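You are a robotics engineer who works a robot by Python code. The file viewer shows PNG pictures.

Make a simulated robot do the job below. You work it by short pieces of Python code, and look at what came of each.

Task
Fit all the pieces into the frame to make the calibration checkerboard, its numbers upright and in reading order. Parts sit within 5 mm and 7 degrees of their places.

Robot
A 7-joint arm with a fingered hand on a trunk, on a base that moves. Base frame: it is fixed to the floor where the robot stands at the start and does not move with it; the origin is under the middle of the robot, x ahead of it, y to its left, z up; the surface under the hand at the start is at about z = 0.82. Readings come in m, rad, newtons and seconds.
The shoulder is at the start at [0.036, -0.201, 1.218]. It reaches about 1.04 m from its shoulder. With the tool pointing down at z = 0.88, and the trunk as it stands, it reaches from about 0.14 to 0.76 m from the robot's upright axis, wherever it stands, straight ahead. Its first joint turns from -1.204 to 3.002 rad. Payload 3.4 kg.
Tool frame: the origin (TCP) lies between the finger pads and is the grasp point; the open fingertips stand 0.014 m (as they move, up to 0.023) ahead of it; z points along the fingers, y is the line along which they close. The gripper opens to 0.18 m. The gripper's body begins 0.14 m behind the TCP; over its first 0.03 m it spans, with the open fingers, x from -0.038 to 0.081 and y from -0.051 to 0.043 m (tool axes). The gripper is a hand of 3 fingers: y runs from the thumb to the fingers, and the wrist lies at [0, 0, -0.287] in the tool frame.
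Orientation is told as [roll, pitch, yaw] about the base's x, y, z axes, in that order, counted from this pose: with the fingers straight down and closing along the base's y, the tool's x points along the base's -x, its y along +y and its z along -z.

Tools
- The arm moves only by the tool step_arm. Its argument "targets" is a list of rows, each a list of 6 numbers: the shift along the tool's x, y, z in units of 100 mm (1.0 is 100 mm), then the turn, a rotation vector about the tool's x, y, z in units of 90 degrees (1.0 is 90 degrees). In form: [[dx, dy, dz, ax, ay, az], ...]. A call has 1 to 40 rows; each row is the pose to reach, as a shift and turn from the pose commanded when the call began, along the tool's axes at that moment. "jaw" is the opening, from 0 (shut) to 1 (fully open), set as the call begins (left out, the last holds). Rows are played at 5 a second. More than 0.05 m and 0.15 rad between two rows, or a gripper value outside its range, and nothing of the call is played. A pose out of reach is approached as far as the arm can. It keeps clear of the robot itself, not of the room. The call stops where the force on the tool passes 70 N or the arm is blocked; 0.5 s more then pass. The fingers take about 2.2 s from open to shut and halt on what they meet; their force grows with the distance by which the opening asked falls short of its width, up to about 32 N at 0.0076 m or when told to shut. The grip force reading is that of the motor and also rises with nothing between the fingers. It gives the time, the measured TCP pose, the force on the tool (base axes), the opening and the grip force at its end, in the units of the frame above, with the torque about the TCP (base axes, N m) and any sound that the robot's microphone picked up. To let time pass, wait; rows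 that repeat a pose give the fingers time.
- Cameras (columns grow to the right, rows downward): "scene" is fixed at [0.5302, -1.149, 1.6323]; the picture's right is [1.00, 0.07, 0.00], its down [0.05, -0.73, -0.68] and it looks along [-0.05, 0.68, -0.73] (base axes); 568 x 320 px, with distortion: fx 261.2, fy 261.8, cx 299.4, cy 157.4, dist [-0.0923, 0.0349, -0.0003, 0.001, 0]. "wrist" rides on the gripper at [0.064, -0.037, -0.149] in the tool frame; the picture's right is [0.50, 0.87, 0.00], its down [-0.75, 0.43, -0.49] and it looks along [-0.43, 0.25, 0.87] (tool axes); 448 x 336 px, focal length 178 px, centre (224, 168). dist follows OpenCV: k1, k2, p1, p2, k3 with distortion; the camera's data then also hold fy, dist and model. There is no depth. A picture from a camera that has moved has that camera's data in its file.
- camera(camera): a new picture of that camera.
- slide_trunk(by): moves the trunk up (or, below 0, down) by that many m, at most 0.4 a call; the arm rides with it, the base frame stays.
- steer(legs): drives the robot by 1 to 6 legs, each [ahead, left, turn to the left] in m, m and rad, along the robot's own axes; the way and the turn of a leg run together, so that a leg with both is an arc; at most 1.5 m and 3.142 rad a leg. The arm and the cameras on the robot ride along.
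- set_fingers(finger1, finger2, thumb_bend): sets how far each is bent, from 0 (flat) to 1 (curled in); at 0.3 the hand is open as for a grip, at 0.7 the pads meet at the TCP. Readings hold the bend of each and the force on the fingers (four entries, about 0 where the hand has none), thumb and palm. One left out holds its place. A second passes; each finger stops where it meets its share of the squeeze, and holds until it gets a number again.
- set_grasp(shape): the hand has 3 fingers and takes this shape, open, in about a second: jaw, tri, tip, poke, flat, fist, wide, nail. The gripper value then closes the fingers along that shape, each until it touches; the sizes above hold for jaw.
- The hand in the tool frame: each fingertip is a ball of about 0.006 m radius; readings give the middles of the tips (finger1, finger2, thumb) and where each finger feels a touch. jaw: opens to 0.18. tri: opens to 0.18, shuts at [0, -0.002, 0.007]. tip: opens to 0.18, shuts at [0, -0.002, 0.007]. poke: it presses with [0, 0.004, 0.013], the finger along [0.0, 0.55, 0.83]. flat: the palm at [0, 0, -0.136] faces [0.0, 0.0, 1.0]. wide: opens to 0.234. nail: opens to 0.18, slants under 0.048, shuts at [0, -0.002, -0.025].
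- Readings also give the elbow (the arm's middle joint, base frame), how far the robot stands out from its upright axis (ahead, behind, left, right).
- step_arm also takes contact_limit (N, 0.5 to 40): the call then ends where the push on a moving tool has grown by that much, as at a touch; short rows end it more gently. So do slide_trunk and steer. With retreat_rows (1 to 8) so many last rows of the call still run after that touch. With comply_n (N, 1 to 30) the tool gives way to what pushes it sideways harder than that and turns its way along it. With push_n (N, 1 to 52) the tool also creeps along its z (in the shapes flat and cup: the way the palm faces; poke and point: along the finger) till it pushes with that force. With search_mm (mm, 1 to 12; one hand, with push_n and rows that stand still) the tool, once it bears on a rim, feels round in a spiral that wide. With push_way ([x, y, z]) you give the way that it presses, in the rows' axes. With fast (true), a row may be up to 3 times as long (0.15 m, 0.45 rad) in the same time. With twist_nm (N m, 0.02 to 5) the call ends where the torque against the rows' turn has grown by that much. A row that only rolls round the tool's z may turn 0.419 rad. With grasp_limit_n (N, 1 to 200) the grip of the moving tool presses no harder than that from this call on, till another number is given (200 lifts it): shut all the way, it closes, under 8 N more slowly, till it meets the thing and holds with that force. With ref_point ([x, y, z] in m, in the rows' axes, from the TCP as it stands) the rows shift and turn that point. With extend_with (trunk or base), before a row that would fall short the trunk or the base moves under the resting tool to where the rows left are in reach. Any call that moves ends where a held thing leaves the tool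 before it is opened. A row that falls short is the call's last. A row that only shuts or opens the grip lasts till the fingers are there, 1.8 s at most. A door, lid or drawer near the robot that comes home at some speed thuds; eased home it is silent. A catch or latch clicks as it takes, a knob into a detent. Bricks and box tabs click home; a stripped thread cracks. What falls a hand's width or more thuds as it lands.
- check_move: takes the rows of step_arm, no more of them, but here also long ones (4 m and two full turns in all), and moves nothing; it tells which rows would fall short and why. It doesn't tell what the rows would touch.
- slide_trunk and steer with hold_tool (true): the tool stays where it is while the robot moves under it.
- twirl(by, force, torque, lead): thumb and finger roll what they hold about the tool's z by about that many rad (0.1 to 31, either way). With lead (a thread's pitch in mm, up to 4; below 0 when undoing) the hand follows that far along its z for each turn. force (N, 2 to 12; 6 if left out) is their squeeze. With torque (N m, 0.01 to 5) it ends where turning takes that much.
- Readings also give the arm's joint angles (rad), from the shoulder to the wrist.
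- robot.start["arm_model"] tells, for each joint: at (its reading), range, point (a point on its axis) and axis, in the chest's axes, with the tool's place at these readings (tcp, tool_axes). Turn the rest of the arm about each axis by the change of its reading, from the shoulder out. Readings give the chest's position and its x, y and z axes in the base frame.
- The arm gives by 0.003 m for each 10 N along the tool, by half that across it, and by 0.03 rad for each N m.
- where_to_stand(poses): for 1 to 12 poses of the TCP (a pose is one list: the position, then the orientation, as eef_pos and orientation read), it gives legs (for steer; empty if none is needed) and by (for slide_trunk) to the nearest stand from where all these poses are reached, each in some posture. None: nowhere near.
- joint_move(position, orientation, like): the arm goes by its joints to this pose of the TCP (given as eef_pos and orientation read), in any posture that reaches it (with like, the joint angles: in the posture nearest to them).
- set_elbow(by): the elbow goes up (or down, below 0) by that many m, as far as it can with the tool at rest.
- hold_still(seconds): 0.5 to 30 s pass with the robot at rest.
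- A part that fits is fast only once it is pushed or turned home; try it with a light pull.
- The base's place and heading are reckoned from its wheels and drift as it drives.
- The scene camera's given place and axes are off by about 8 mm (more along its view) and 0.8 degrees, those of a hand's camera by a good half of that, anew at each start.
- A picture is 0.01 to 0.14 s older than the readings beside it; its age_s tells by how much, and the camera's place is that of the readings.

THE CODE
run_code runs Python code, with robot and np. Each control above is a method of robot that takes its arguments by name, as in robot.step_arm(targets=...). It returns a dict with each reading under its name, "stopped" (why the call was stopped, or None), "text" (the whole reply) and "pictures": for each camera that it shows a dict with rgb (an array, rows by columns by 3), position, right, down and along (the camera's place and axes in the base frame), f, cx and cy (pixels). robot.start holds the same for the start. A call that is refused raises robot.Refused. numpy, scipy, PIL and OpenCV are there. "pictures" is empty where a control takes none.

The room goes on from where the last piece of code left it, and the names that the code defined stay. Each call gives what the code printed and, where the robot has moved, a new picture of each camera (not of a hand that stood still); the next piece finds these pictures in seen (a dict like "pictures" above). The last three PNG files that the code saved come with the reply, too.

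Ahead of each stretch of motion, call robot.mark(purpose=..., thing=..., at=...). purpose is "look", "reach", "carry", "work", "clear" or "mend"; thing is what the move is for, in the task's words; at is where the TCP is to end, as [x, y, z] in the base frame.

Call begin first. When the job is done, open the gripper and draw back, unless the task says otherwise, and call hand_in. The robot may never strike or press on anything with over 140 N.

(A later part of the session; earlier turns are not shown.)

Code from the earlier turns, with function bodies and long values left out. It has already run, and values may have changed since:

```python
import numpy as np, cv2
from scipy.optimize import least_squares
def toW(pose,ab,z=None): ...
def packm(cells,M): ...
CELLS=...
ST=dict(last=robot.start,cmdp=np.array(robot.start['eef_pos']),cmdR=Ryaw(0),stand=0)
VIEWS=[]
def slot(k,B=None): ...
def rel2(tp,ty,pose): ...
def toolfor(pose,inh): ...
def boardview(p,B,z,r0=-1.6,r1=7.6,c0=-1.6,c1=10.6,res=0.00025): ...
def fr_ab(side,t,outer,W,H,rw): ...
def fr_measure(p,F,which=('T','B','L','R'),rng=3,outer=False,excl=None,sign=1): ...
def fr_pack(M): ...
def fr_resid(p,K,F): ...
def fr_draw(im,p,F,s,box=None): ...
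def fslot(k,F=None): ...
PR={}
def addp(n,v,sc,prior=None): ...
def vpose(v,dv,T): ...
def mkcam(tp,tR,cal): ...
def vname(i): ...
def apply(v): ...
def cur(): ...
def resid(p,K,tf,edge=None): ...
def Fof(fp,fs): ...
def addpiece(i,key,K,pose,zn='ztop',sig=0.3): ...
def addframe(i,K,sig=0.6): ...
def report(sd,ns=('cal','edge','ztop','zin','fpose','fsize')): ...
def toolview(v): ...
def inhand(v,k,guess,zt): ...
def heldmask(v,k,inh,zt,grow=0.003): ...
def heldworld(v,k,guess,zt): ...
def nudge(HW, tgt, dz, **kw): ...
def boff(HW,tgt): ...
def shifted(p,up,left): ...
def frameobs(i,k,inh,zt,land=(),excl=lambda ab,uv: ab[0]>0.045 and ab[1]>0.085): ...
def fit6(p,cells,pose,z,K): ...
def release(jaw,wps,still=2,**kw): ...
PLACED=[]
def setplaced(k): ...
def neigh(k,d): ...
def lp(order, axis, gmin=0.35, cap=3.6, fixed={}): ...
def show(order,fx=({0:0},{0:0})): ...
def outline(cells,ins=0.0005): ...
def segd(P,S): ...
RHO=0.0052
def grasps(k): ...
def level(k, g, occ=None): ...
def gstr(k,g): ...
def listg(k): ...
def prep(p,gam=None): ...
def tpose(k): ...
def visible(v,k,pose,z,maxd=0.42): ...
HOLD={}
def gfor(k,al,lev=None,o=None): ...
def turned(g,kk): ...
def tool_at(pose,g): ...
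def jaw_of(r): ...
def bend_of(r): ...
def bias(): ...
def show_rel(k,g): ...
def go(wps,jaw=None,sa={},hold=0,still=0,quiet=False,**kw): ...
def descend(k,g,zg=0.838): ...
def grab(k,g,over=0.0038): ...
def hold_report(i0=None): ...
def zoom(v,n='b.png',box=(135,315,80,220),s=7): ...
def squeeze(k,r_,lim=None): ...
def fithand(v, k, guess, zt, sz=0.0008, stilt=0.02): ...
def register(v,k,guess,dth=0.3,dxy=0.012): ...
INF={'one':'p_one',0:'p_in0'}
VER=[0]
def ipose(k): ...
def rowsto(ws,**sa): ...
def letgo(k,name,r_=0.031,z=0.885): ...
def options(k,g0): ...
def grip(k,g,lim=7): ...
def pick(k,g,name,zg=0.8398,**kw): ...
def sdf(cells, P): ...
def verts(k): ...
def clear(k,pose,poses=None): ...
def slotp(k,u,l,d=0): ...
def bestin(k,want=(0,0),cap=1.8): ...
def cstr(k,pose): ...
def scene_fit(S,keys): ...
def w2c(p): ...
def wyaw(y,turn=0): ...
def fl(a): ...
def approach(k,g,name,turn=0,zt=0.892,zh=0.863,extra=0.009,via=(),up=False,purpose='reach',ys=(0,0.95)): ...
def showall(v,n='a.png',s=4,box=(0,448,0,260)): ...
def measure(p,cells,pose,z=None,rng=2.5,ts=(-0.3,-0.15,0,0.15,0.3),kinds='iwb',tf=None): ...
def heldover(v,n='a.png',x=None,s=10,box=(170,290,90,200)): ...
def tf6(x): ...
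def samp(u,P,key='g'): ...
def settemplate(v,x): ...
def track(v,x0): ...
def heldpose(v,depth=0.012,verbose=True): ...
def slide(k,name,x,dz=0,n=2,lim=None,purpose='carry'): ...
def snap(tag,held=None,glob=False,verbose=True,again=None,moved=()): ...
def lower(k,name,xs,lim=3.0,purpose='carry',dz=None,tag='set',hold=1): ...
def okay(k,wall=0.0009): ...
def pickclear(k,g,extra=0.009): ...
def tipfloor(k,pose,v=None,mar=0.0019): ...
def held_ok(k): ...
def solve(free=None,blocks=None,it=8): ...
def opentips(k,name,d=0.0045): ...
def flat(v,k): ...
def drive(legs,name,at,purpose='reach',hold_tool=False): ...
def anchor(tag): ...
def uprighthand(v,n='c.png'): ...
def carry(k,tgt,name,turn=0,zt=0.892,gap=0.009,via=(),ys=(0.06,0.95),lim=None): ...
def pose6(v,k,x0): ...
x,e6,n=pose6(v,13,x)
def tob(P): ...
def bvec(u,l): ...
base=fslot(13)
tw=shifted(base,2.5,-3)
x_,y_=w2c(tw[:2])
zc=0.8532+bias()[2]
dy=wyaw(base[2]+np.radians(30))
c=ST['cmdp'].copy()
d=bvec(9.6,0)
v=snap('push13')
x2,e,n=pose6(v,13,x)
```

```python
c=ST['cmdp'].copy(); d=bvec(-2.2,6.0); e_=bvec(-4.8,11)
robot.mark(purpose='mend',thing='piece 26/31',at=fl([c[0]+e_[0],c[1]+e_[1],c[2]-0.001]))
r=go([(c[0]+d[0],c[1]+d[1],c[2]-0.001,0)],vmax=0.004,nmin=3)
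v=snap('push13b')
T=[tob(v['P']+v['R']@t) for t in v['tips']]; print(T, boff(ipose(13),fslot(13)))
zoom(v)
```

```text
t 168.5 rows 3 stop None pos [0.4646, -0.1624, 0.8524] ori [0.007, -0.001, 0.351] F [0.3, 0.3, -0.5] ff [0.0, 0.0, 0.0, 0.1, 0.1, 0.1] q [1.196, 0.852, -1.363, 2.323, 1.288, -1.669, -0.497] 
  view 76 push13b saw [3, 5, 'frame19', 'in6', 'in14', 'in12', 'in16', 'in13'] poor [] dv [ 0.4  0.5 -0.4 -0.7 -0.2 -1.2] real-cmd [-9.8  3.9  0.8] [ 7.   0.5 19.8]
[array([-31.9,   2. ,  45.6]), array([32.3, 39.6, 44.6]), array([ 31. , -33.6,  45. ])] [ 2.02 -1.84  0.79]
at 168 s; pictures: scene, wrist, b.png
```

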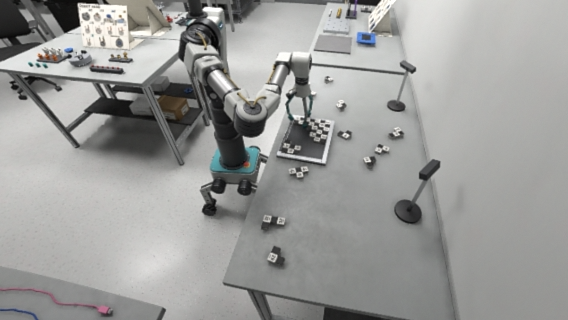

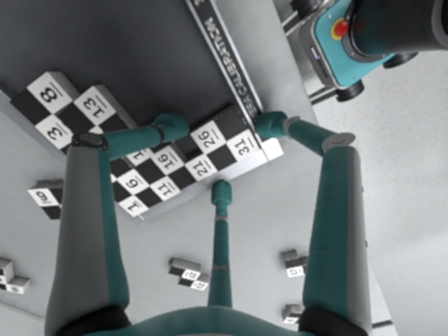

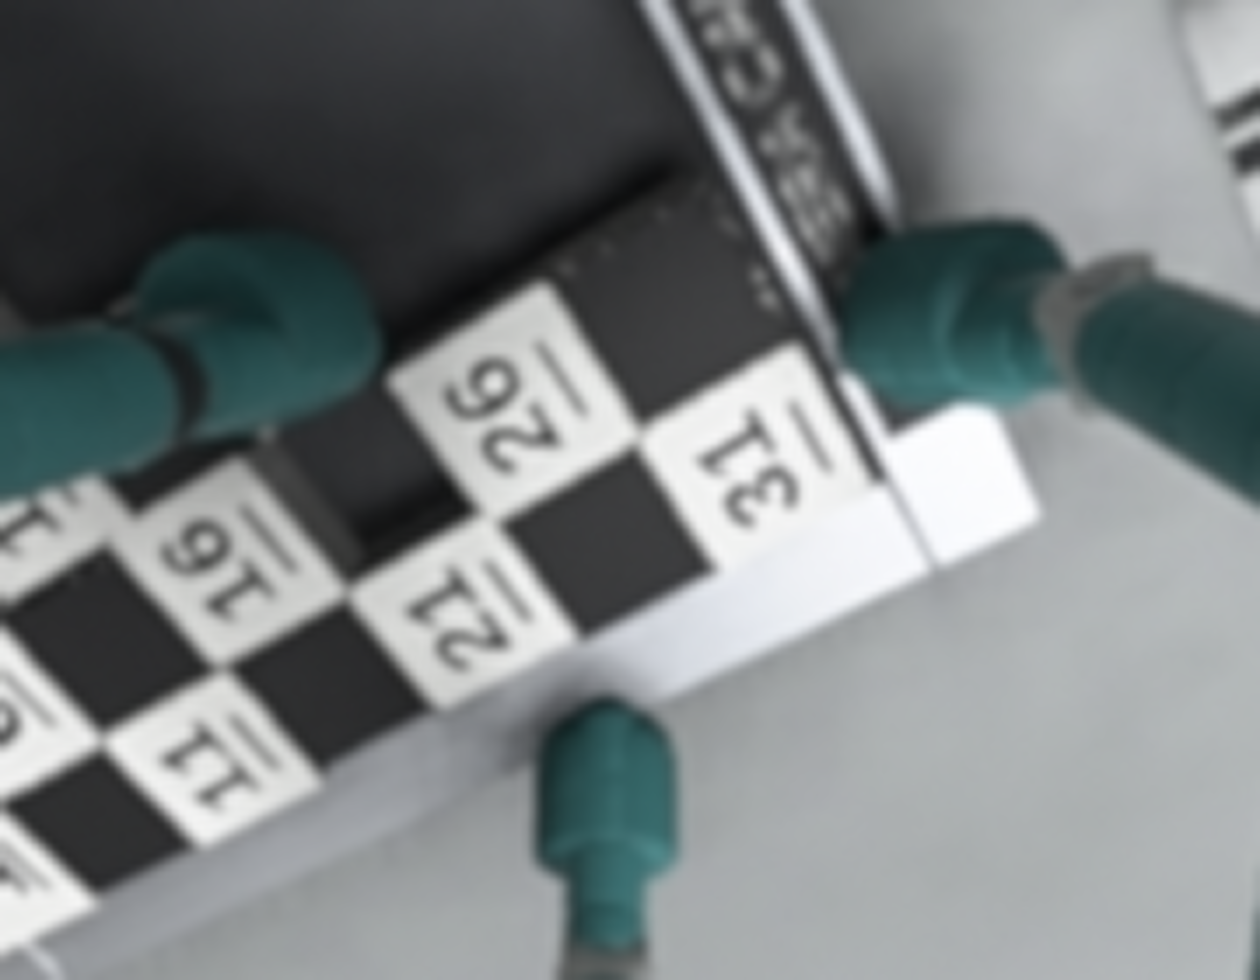

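```python
c=ST['cmdp'].copy(); d=bvec(0,3.4); e_=bvec(-2.9,5.6)
r=go([(c[0]+d[0],c[1]+d[1],c[2]),(c[0]+e_[0],c[1]+e_[1],c[2],0)],vmax=0.0025,nmin=3,blend=0.001,sa=dict(contact_limit=3))
v=snap('push13c')
T=[tob(v['P']+v['R']@t) for t in v['tips']]; print(T, boff(ipose(13),fslot(13)),flat(v,13))
for k in PLACED: print(k,boff(ipose(k),fslot(k)))
listg(3); options(3,grasps(3)[0])
zoom(v)
```

```text
t 169.7 rows 5 stop None pos [0.4638, -0.1564, 0.8519] ori [0.007, -0.001, 0.353] F [-0.9, -0.5, 0.5] ff [0.1, 0.0, 0.0, 0.1, 0.1, 0.1] q [1.196, 0.84, -1.365, 2.321, 1.286, -1.672, -0.487] 
  view 77 push13c saw [5, 'frame16', 'in6', 'in14', 'in12', 'in16', 'in13'] poor [(3, 0.36, np.float64(0.15))] dv [ 0.   0.1 -0.1  0.1  0.5 -2.4] real-cmd [-8.7  3.3  0.9] [ 7.9  1.  20.7]
   now 13 [0.5  0.27 0.82]
[array([-33.5,   7.3,  45.8]), array([30.7, 44.9, 44.7]), array([ 29.5, -28.3,  45. ])] [0.5  0.27 0.82] flat 13: dz -1.3 tilt [-2.3  0.4] e 0.10/0.05 n 41
0 [ 0.91  0.23 -0.29]
1 [-3.5  -1.98  0.29]
6 [-3.18 -1.07  0.3 ]
14 [ 1.11 -0.33  0.29]
12 [-2.98 -3.47 -3.05]
9 [-0.62 -0.07 -0.14]
19 [-0.23 -1.   -0.09]
16 [ 1.36 -2.65  0.57]
13 [0.5  0.27 0.82]
3 al 75 o [6. 6.] r [20.8 20.  20. ] ob [ 5. 15. 15.] cd 20 m 6 q 1.6 lev [0, 2, 2]
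3 al 90 o [1. 8.] r [19.6 20.  24.4] ob [ 5. 30.  0.] cd 12 m 4 q 3.7 lev [0, 2, 2]
3 al 60 o [8. 1.] r [19.6 24.4 20. ] ob [ 5.  0. 30.] cd 12 m 4 q 3.7 lev [0, 2, 2]
 kk -1 pick yaw -65 place yaw -54 turn1 -85 turn2 11
 kk 0 pick yaw 55 place yaw 66 turn1 35 turn2 11
 kk 1 pick yaw 175 place yaw -174 turn1 155 turn2 11
at 170 s; pictures: scene, wrist, b.png
```

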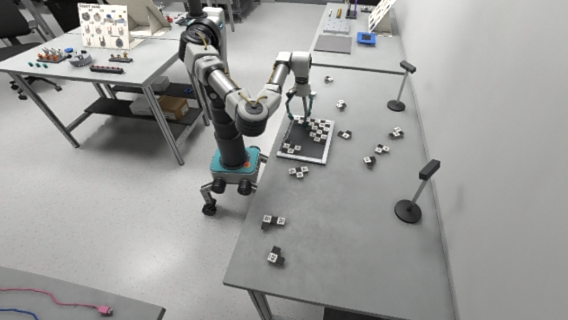

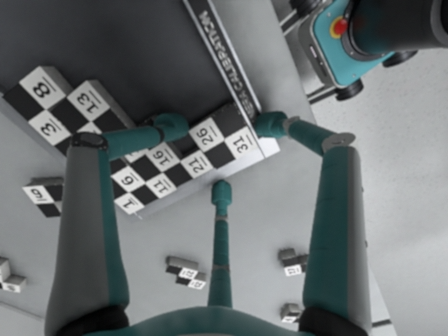

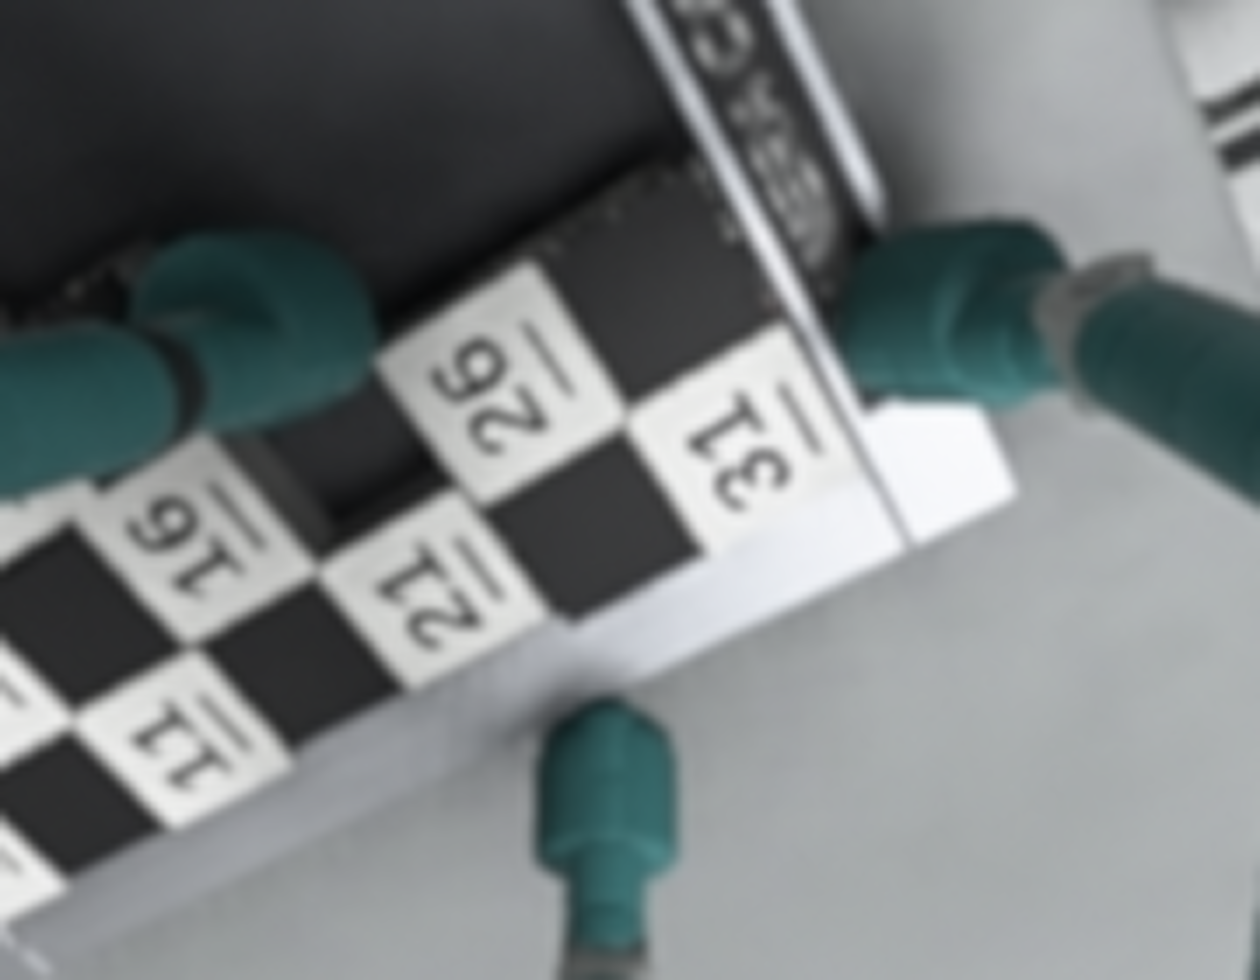

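```python
k=3; g=turned(grasps(k)[0],0); print(pickclear(k,g))
c=ST['cmdp'].copy(); d=bvec(2,-2)
robot.mark(purpose='clear',thing='piece 26/31',at=fl([c[0]+d[0],c[1]+d[1],0.878]))
r=go([(c[0]+d[0],c[1]+d[1],0.878,0)],nmin=2)
v=pick(k,g,'piece 17')
if held_ok(k): uprighthand(v)
```

```text
{}
t 170.6 rows 2 stop None pos [0.4651, -0.158, 0.8792] ori [0.007, -0.003, 0.351] F [-0.2, -0.8, 1.0] ff [0.0, 0.1, 0.0, 0.0, 0.0, 0.1] q [1.237, 0.845, -1.326, 2.339, 1.354, -1.705, -0.476] 
t 172.8 rows 9 stop None pos [0.5092, 0.0887, 0.8624] ori [0.004, -0.005, 0.949] F [0.0, 0.5, 0.3] ff [0.0, 0.0, 0.1, 0.1, 0.0, 0.1] q [1.332, 0.194, -1.468, 1.85, 1.306, -1.686, -0.897] 
  view 78 hover3 saw [2, 3, 4, 5] poor [] dv [ 1.3 -0.5 -0.5 -0.2  2.5 -0.3] real-cmd [-15.    3.3  -0.6] [ 7.8  1.9 22.5]
  tool off grasp pose mm [-3.4 -0.6] deg 0.2 z 0.8615
t 173.9 rows 4 stop None pos [0.515, 0.0887, 0.8424] ori [0.005, -0.007, 0.941] F [-0.3, 0.1, 0.2] ff [0.1, 0.1, 0.0, 0.0, 0.0, 0.0] q [1.307, 0.188, -1.487, 1.819, 1.276, -1.66, -0.911] 
  view 79 down3 saw [2, 3, 4, 5] poor [] dv [ 0.6 -0.2  0.1 -0.4  2.3 -1.1] real-cmd [-13.3   4.    1.7] [ 9.3  2.2 16.7]
  tool off grasp pose mm [1.8 0.8] deg -0.3 z 0.8421
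off
at 174 s; pictures: scene, wrist
```

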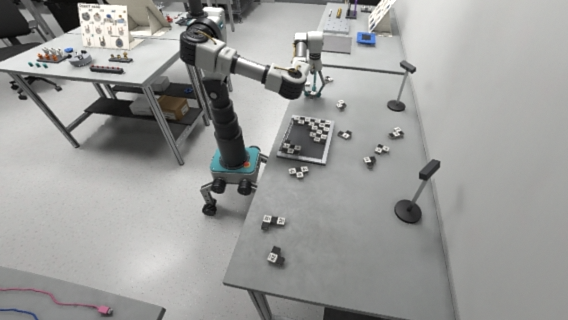

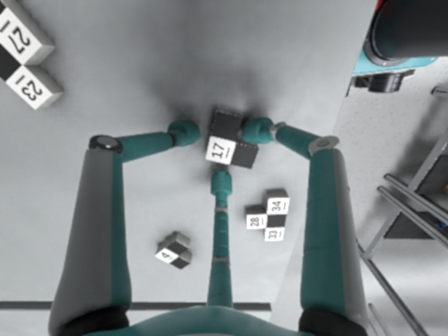

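```python
v=snap('down3b'); show_rel(k,g)
P,y=cur(); t=tool_at(tpose(k),g); c=ST['cmdp']
if P[2]-0.8398>0.0008:
    d=t[:2]-P[:2]
    r=go([(c[0]+d[0]*0.6,c[1]+d[1]*0.6,c[2]+0.8398-P[2],0)],nmin=2); v=snap('down3c'); show_rel(k,g)
P,y=cur()
if abs(P[2]-0.8398)<0.0012 and np.linalg.norm(P[:2]-t[:2])<0.003:
    v=grip(k,g); uprighthand(v)
```

```text
view 80 down3b saw [2, 3, 4, 5] poor [] dv [ 0.6 -0.2  0.1 -0.5  2.  -1.2] real-cmd [-13.3   4.    1.6] [ 9.2  1.9 16.6]
  tool off grasp pose mm [1.8 0.8] deg -0.2 z 0.842
t 174.7 rows 2 stop None pos [0.5144, 0.091, 0.8398] ori [0.006, -0.007, 0.94] F [1.1, 0.2, 0.4] ff [0.0, 0.1, 0.1, 0.0, 0.0, 0.0] q [1.304, 0.188, -1.491, 1.822, 1.271, -1.656, -0.908] 
  view 81 down3c saw [2, 3, 4, 5] poor [] dv [-0.2 -0.1 -0.2 -0.9  2.1 -1.9] real-cmd [-13.8   4.7   1.7] [ 8.8  1.8 16. ]
  tool off grasp pose mm [0.2 1. ] deg -0.2 z 0.8398
t 175.7 grip 7.2 [6.9, 6.0, 0.0, 0.0, 6.5, 0.1] open 0.0276 tips [[0.0177, 0.0104, 0.0071], [-0.0165, 0.0098, 0.0079], [0.0003, -0.019, 0.0065]] touch [[0.0161, 0.0093, 0.0075], [-0.0123, 0.008, 0.0066], [0.0012, -0.0143, 0.0067]] r [20.5 19.2 19. ] F [-0.2, -0.1, 0.5]
  view 82 grip3 saw [2, 4, 5] poor [] dv [-0.2 -0.2 -0.2 -0.8  1.4 -1.8] real-cmd [-13.9   4.5   1.5] [ 8.9  1.1 16.1]
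  in hand [-7.87  4.94] -74.86 e 0.099 | 6dof [-7.86  5.07 -5.05] [-75.09  -1.16  -0.62] 0.074 zt -4.8 n 29 moved [ 0.4  1.1 -0.1]
  held [-7.88  4.95 -4.78] [-74.93, -0.62, -0.41] [-0.07 -0.03] e 0.09 | off slot (up,left,deg) [-45.38 324.99 -11.22] bottom over tops [-24.4 -23.5] tips [-19.  -19.8 -18.4]
at 176 s; pictures: scene, wrist, c.png
```

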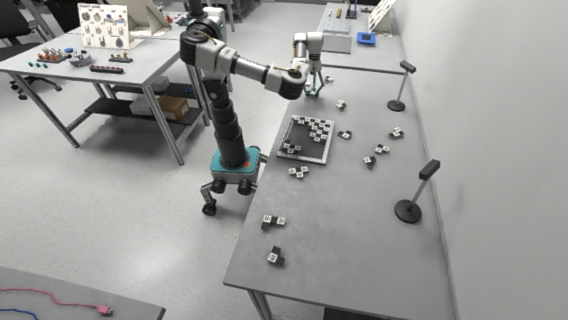

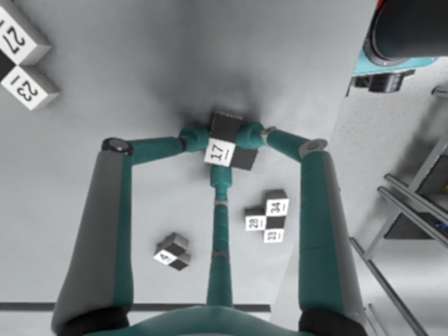

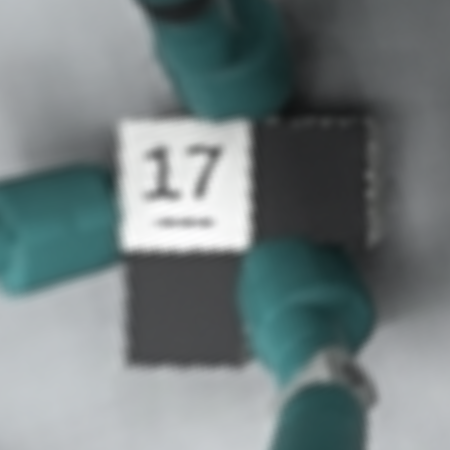

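```python
print(cstr(k,slotp(k,-5.5,-4.2,0)))
v=carry(k,slotp(k,-5.5,-4.2,0),'piece 17'); showall(v)
```

```text
{1: 3.03, 6: 3.3}
t 178.7 rows 12 stop None pos [0.4984, -0.2424, 0.8751] ori [0.003, 0.001, 1.139] F [0.7, -0.3, -0.7] ff [7.6, 5.7, 0.0, 0.0, 5.9, 0.1] q [1.285, 1.005, -1.349, 2.248, 1.388, -1.634, -1.494] 
  view 83 carry3 saw [10, 'frame26', 'inone', 'in0', 'in6', 'in14', 'in12', 'in9', 'in16', 'in13'] poor [] dv [ 0.1  1.   0.2  0.2 -0.4 -2.3] real-cmd [-7.9  3.1  1.1] [ 1.7  2.1 17.8]
  held [-8.08  4.87 -4.82] [-74.25, -0.91, -0.25]  e 0.06 | off slot (up,left,deg) [-3.13 -5.07  0.77] bottom over tops [10.7 11.6] tips [16.  16.5 16.6]
  gaps {1: 0.76, 6: 0.73} [[0.0177, 0.0104, 0.0071], [-0.0159, 0.0102, 0.0066], [0.0003, -0.019, 0.0065]]
at 179 s; pictures: scene, wrist, a.png
```

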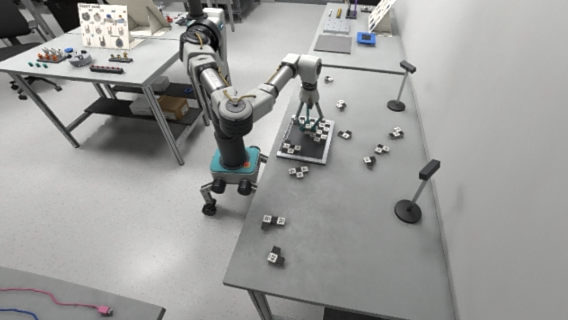

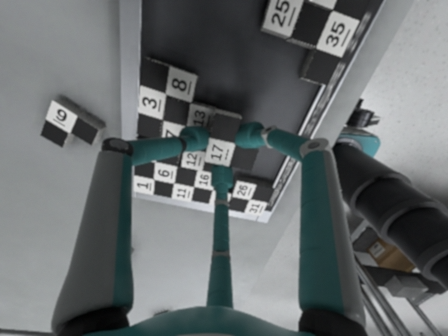

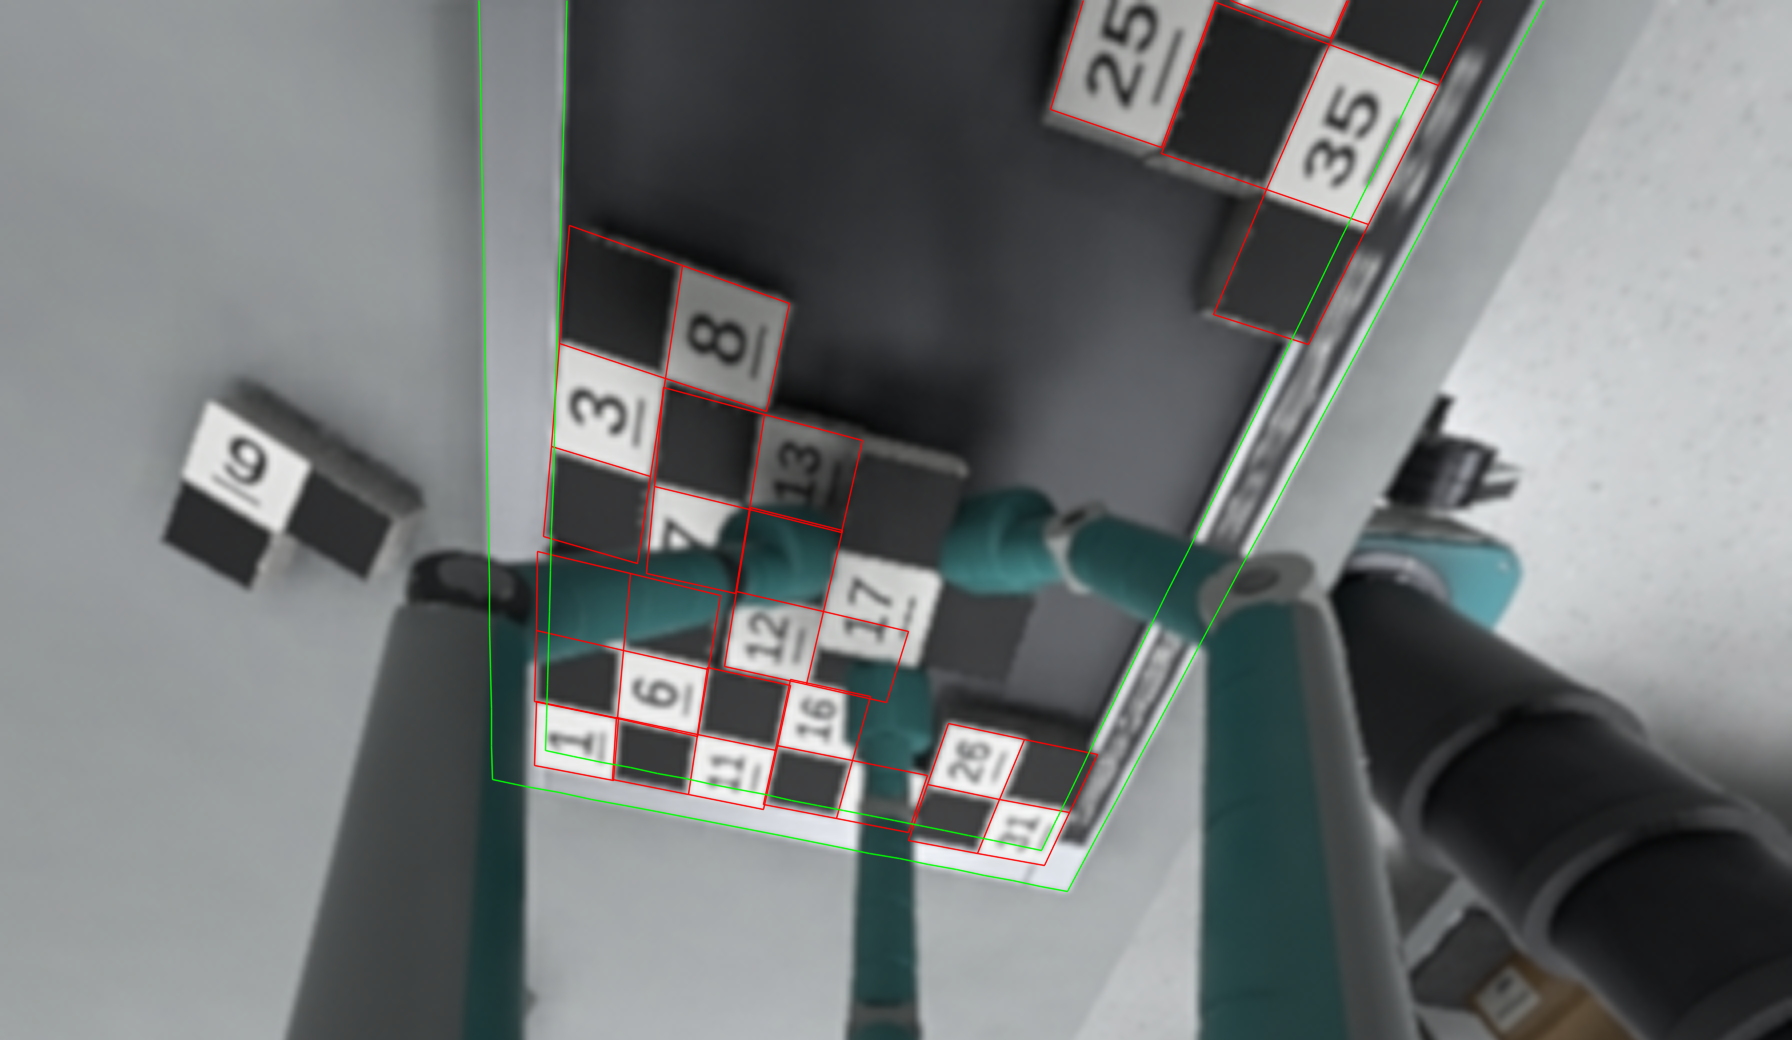

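```python
v=lower(k,'piece 17',[(-6.2,-4.6,0),(1.6,1.2,0)]); showall(v)
for o in PLACED: print(o,boff(ipose(o),fslot(o)))
```

```text
sink [25.4 29.1 14.6 14.7]
t 180.8 rows 9 stop None pos [0.5035, -0.2342, 0.8589] ori [0.005, -0.002, 1.128] F [-0.4, 0.3, -0.5] ff [7.9, 6.0, 0.0, 0.0, 5.7, 0.0] q [1.26, 0.983, -1.363, 2.224, 1.356, -1.616, -1.487] 
  view 84 set3 saw [10, 'frame22', 'inone', 'in0', 'in14', 'in12', 'in9', 'in16', 'in13'] poor [('in6', 0.32)] dv [-0.2  0.3  0.3 -0.3 -0.5 -0.9] real-cmd [-8.8  4.1  0.2] [ 4.3  3.3 21.7]
   now 12 [-0.5  -3.46 -1.97]
   now 9 [-0.59  0.56 -0.31]
   now 16 [ 1.64 -0.08  0.01]
  held [-7.94  4.87 -4.49] [-74.82, 0.11, -0.07]  e 0.06 | off slot (up,left,deg) [ 0.47  2.   -0.35] bottom over tops [-4.2 -4. ] tips [0.4 0.  1. ]
  gaps {1: -4.22, 6: -2.62}
0 [ 0.91  0.22 -0.29]
1 [-3.5  -1.98  0.29]
6 [-3.17 -1.07  0.29]
14 [ 1.11 -0.32  0.28]
12 [-0.5  -3.46 -1.97]
9 [-0.59  0.56 -0.31]
19 [-0.23 -1.   -0.09]
16 [ 1.64 -0.08  0.01]
13 [0.37 0.25 0.82]
at 181 s; pictures: scene, wrist, a.png
```

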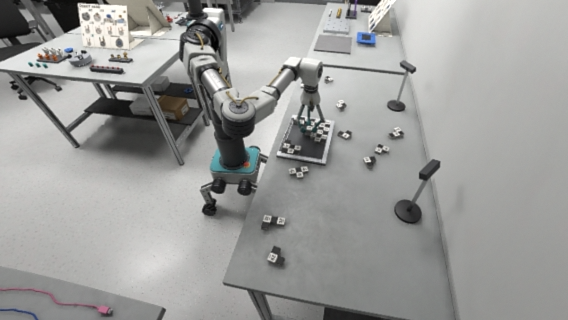

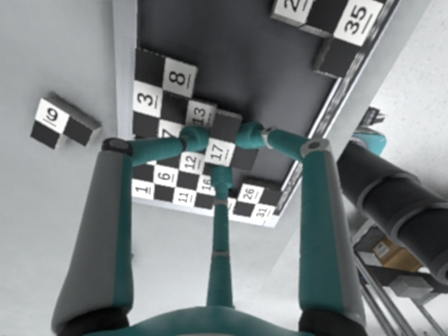

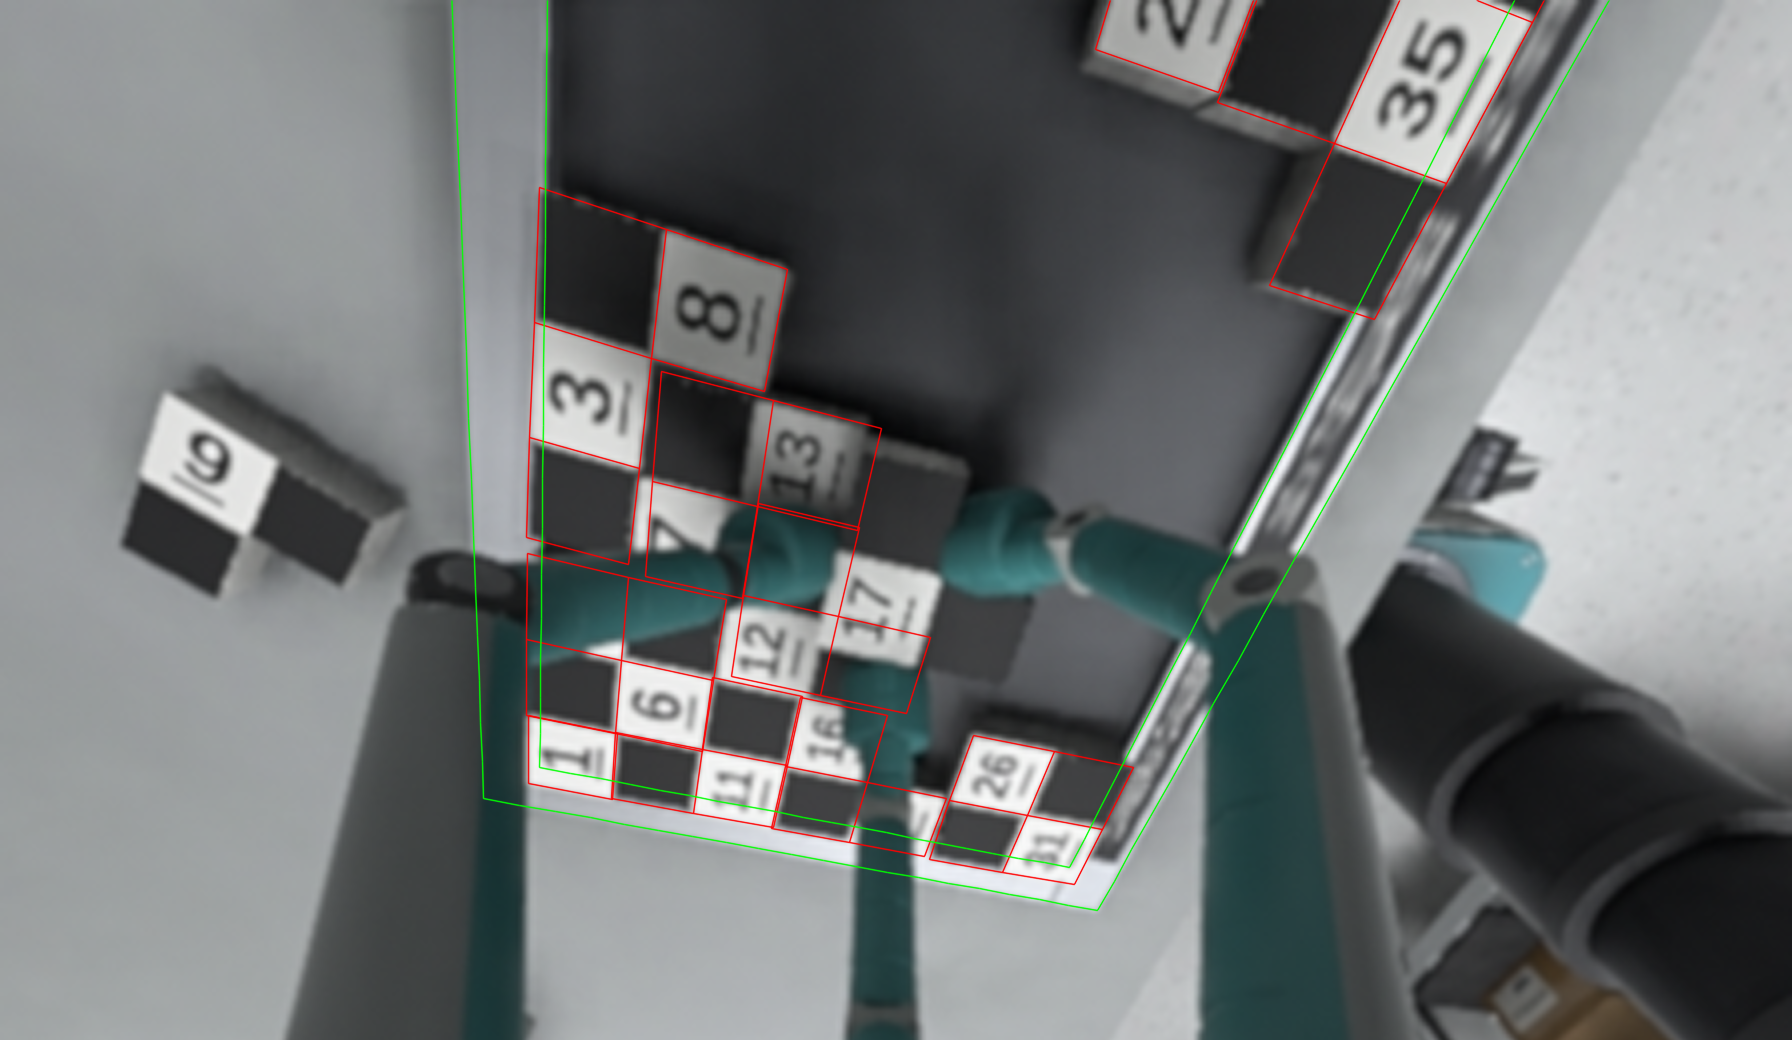

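```python
def setpose(k,ps):
    VER[0]+=1; INF[k]='p_in%s_%d'%(k,VER[0]); addp(INF[k],np.array(ps,float),[1e-3,1e-3,0.02],(np.array(ps,float),[0.002,0.002,0.06]))
def refit(v,k,guess,s=(0.001,0.001,0.02),store=True):
    zin=PR['zin'][0]; p0=slotp(k,*guess); ps=p0.copy()
    for rng in (3,2,1.5):
        M=measure(v,CELLS[k],ps,zin,rng)
        if len(M)<3: print(k,'too few',len(M)); break
        K=packm(CELLS[k],M)
        sl=least_squares(lambda x:np.r_[resid(v,K,lambda ab:toW(x,ab,zin))/0.2,(x-p0)/np.array(s)],ps,loss='soft_l1',x_scale=[1e-3,1e-3,0.03]); ps=sl.x
    else: print('refit',k,boff(ps,fslot(k)),'n',len(M),'e',round(float(np.sqrt(np.mean(sl.fun[:-3]**2)))*0.2,2),'sd',np.round(np.sqrt(np.diag(np.linalg.inv(sl.jac.T@sl.jac)))*[1000,1000,57.3],2))
    if store: setpose(k,ps)
    return ps
refit(v,1,(-0.5,1,0)); refit(v,6,(-0.4,-1,0))
v=snap('set3',held=k,again=len(VIEWS)-1); heldpose(v); print(cstr(k,HOLD['HW'])); showall(v,s=7,box=(110,310,40,230))
```

```text
refit 1 [ 0.15  0.48 -0.24] n 11 e 0.09 sd [0.18 0.19 0.79]
refit 6 [ 0.12 -0.46 -0.19] n 18 e 0.11 sd [0.09 0.07 0.22]
  view 84 set3 saw [10, 'frame22', 'inone', 'in0', 'in6', 'in14', 'in12', 'in9', 'in16', 'in13'] poor [] dv [-0.2  0.3  0.3 -0.3 -0.5 -0.8] real-cmd [-8.8  4.1  0.2] [ 4.3  3.3 21.7]
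  held [-7.94  4.87 -4.48] [-74.83, 0.11, -0.07]  e 0.06 | off slot (up,left,deg) [ 0.47  1.99 -0.35] bottom over tops [-4.2 -4. ] tips [0.5 0.1 1.1]
{1: -0.42, 6: 0.7}
at 181 s; pictures: a.png
```

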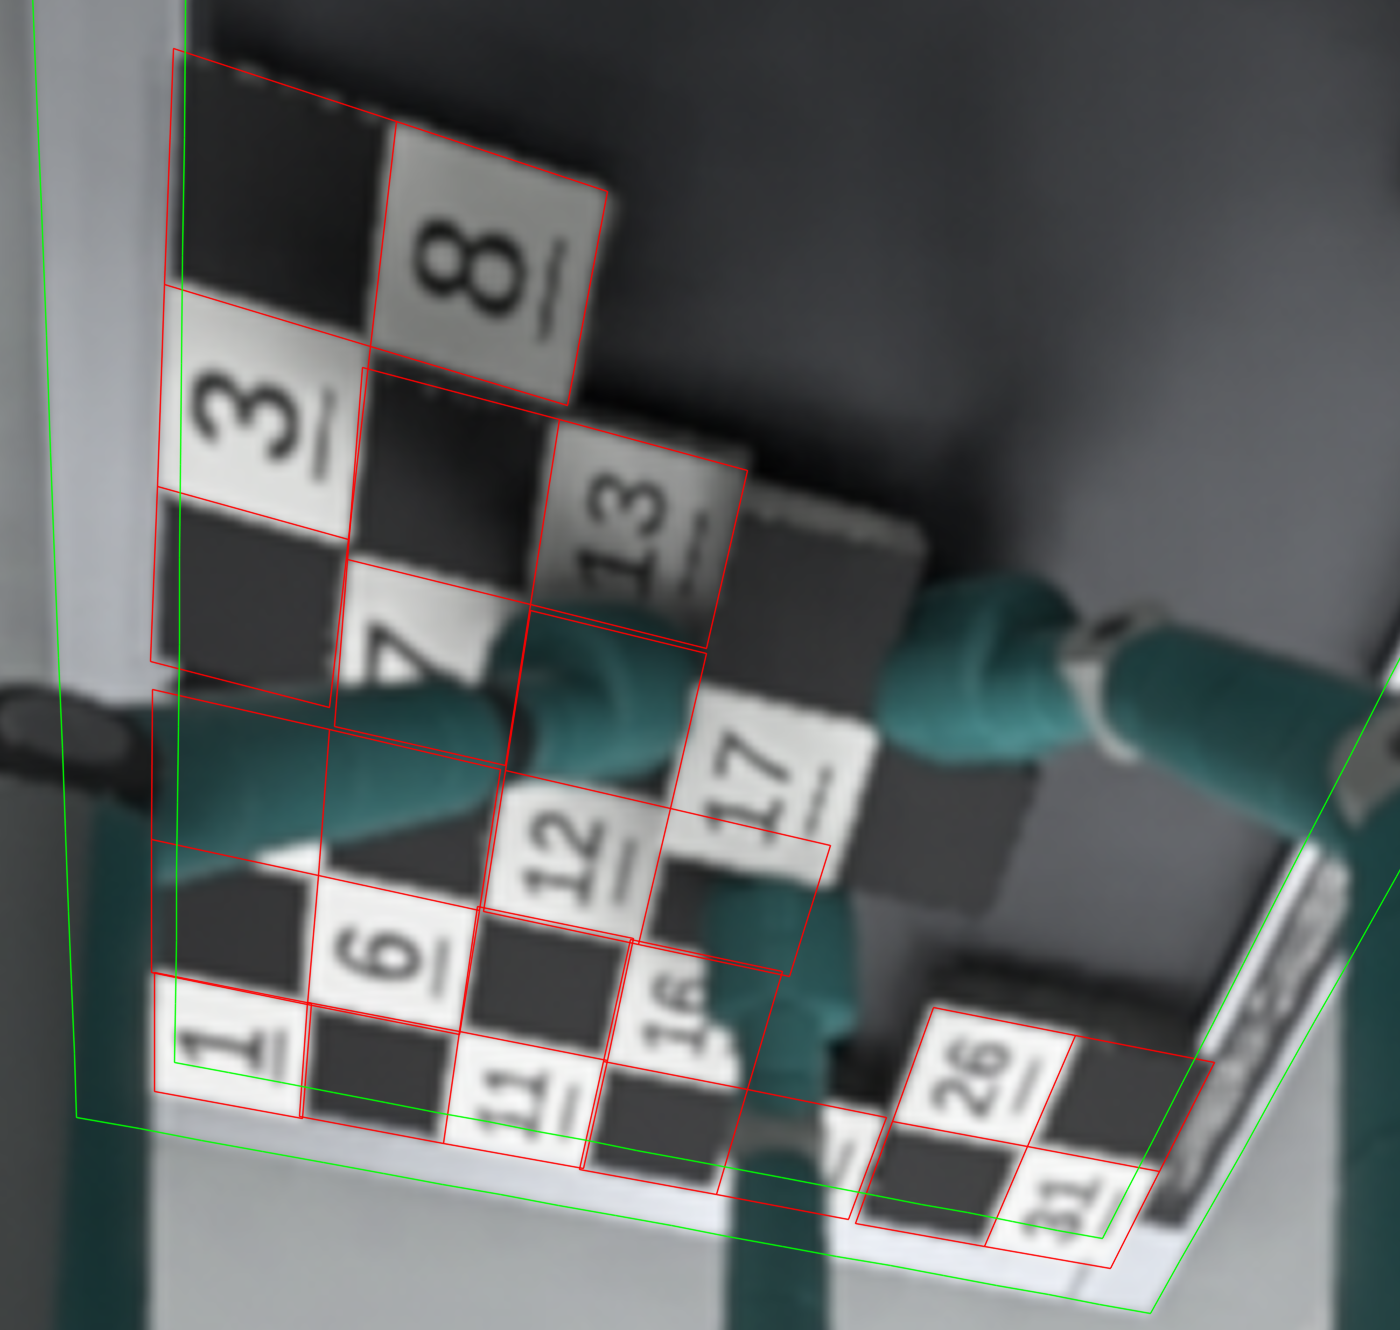

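```python
def slides(k,name,xs,dz=0,lim=None,purpose='carry',vmax=0.003,moved=()):
    ws=[nudge(HOLD['HW'],slotp(k,*x),dz) for x in xs]; ws=[w[:3] for w in ws[:-1]]+[ws[-1]]
    robot.mark(purpose=purpose,thing=name,at=fl(ws[-1][:3]))
    r=go(ws,nmin=3,vmax=vmax,blend=0.001,sa=dict(contact_limit=lim) if lim else {})
    v=snap('slide%s'%k,held=k,moved=moved); heldpose(v); print('  gaps',cstr(k,HOLD['HW'])); return v
def allp():
    print({o:tuple(np.round(boff(ipose(o),fslot(o)),1).tolist()) for o in PLACED})
v=slides(k,'piece 17',[(0.4,-2.6,0),(1.7,-2.6,0)],dz=0.0008,lim=3)
refit(v,1,(1,0.5,0)); allp(); showall(v,s=7,box=(110,310,40,230))
```

```text
t 182.1 rows 4 stop None pos [0.5046, -0.2392, 0.8608] ori [0.005, -0.002, 1.128] F [-1.2, 0.6, 0.1] ff [8.2, 6.1, 0.1, 0.0, 5.6, 0.0] q [1.262, 0.991, -1.36, 2.22, 1.36, -1.614, -1.499] 
  view 85 slide3 saw [10, 'frame23', 'inone', 'in0', 'in6', 'in14', 'in12', 'in9', 'in16', 'in13'] poor [] dv [-0.2 -0.  -0.1  0.5 -1.5 -2.2] real-cmd [-8.4  4.1  0.6] [ 5.2  2.8 15. ]
   now 6 [ 1.63 -1.41 -0.32]
   now 12 [ 0.9  -3.78 -0.1 ]
  held [-7.92  4.94 -4.49] [-74.87, 0.18, 0.07]  e 0.06 | off slot (up,left,deg) [ 1.97 -2.45 -0.43] bottom over tops [-3.  -2.7] tips [1.7 1.3 2.3]
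  gaps {1: -1.01, 6: 0.71}
refit 1 [1.54 0.13 0.75] n 14 e 0.08 sd [0.15 0.16 0.74]
{0: (0.9, 0.2, -0.3), 1: (1.5, 0.1, 0.8), 6: (1.6, -1.4, -0.3), 14: (1.1, -0.3, 0.3), 12: (0.9, -3.8, -0.1), 9: (-0.6, 0.5, -0.2), 19: (-0.2, -1.0, -0.1), 16: (1.6, -0.0, 0.0), 13: (0.4, 0.3, 0.7)}
at 182 s; pictures: scene, wrist, a.png
```

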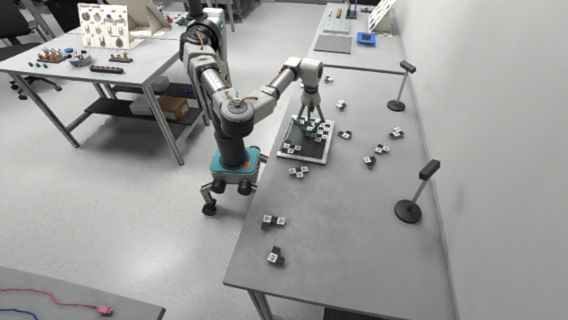

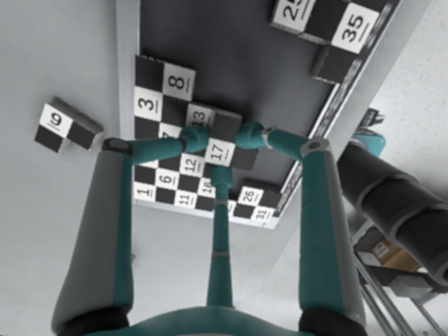

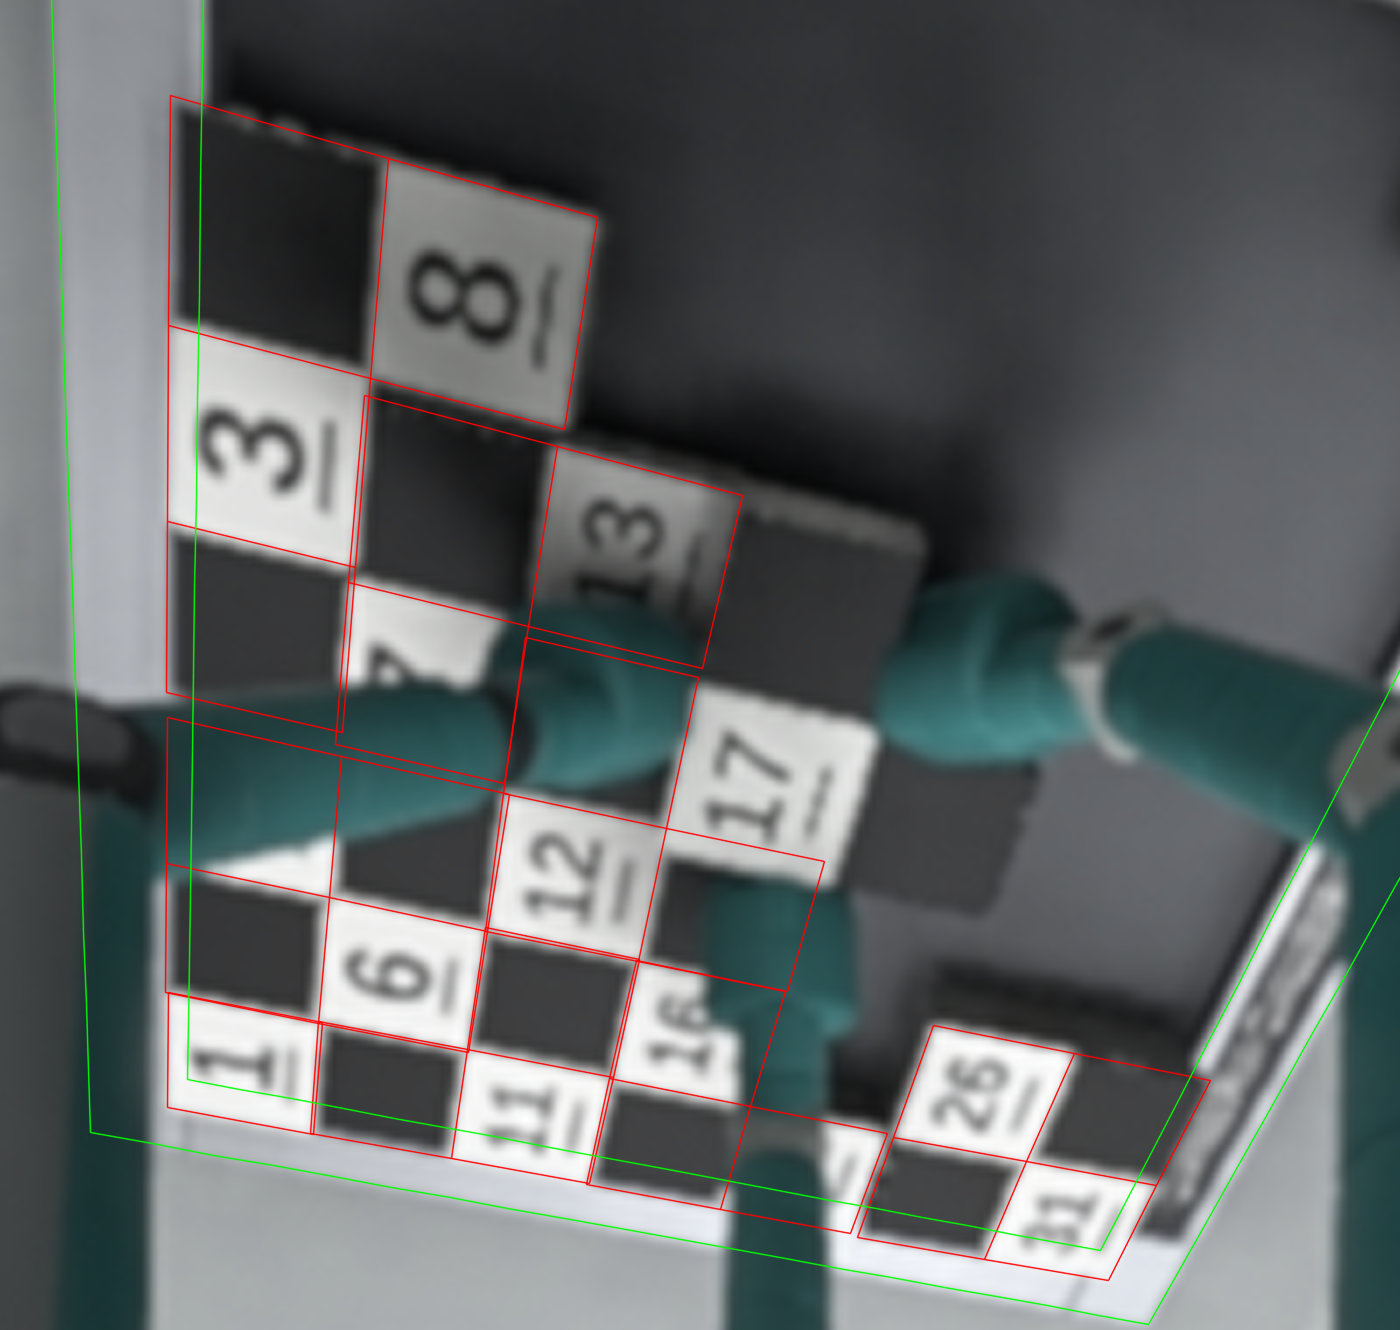

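```python
if okay(k): v=opentips(k,'piece 17'); print(flat(v,k)); allp(); showall(v,s=7,box=(110,310,40,230))
listg(17); options(17,grasps(17)[0]); print(tpose(17))
```

```text
t 183.1 opened [20.5 18.3 19. ] [28.  24.3 24.8] [0.0, 0.0, 0.0, 0.1, 0.0, 0.0] None 
  view 86 after3 saw [10, 'frame24', 'inone', 'in0', 'in6', 'in14', 'in12', 'in9', 'in16', 'in13', 'in3'] poor [] dv [-0.2 -0.1 -0.2 -0.1 -1.5 -2. ] real-cmd [-8.1  3.8  0.8] [ 4.2  2.4 15.1]
   now 3 [ 1.3  -3.05 -0.77]
  before [ 1.97 -2.45 -0.43] after [ 1.3  -3.05 -0.77] {1: 1.08, 6: 1.45}
flat 3: dz -0.6 tilt [0.9 0.2] e 0.06/0.05 n 29
{0: (0.9, 0.2, -0.3), 1: (1.5, 0.1, 0.8), 6: (1.7, -1.4, -0.3), 14: (1.1, -0.3, 0.3), 12: (0.9, -3.8, -0.0), 9: (-0.6, 0.5, -0.1), 19: (-0.2, -1.0, -0.1), 16: (1.6, -0.0, 0.0), 13: (0.4, 0.3, 0.7), 3: (1.3, -3.0, -0.8)}
17 al 105 o [15. -3.] r [20.8 19.6 21.6] ob [15.  5. 15.] cd 21 m -4 q 3.1 lev [2, 2, 2]
17 al 90 o [11. -6.] r [20.  19.2 24.8] ob [30.  5.  0.] cd 12 m -1 q 4.7 lev [2, 2, 2]
17 al 0 o [18.  1.] r [19.6 20.4 24.4] ob [ 5. 30.  0.] cd 13 m -6 q 5.2 lev [2, 2, 2]
17 al 30 o [-22.  -6.] r [26.4 19.2 20. ] ob [ 0. 30. 30.] cd 12 m -12 q 9.6 lev [1, 2, 0]
 kk -1 pick yaw 160 place yaw -24 turn1 95 turn2 176
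 kk 0 pick yaw -80 place yaw 96 turn1 -145 turn2 176
 kk 1 pick yaw 40 place yaw -144 turn1 -25 turn2 176
[ 0.39345217 -0.70412815  3.04630803]
at 183 s; pictures: scene, wrist, a.png
```

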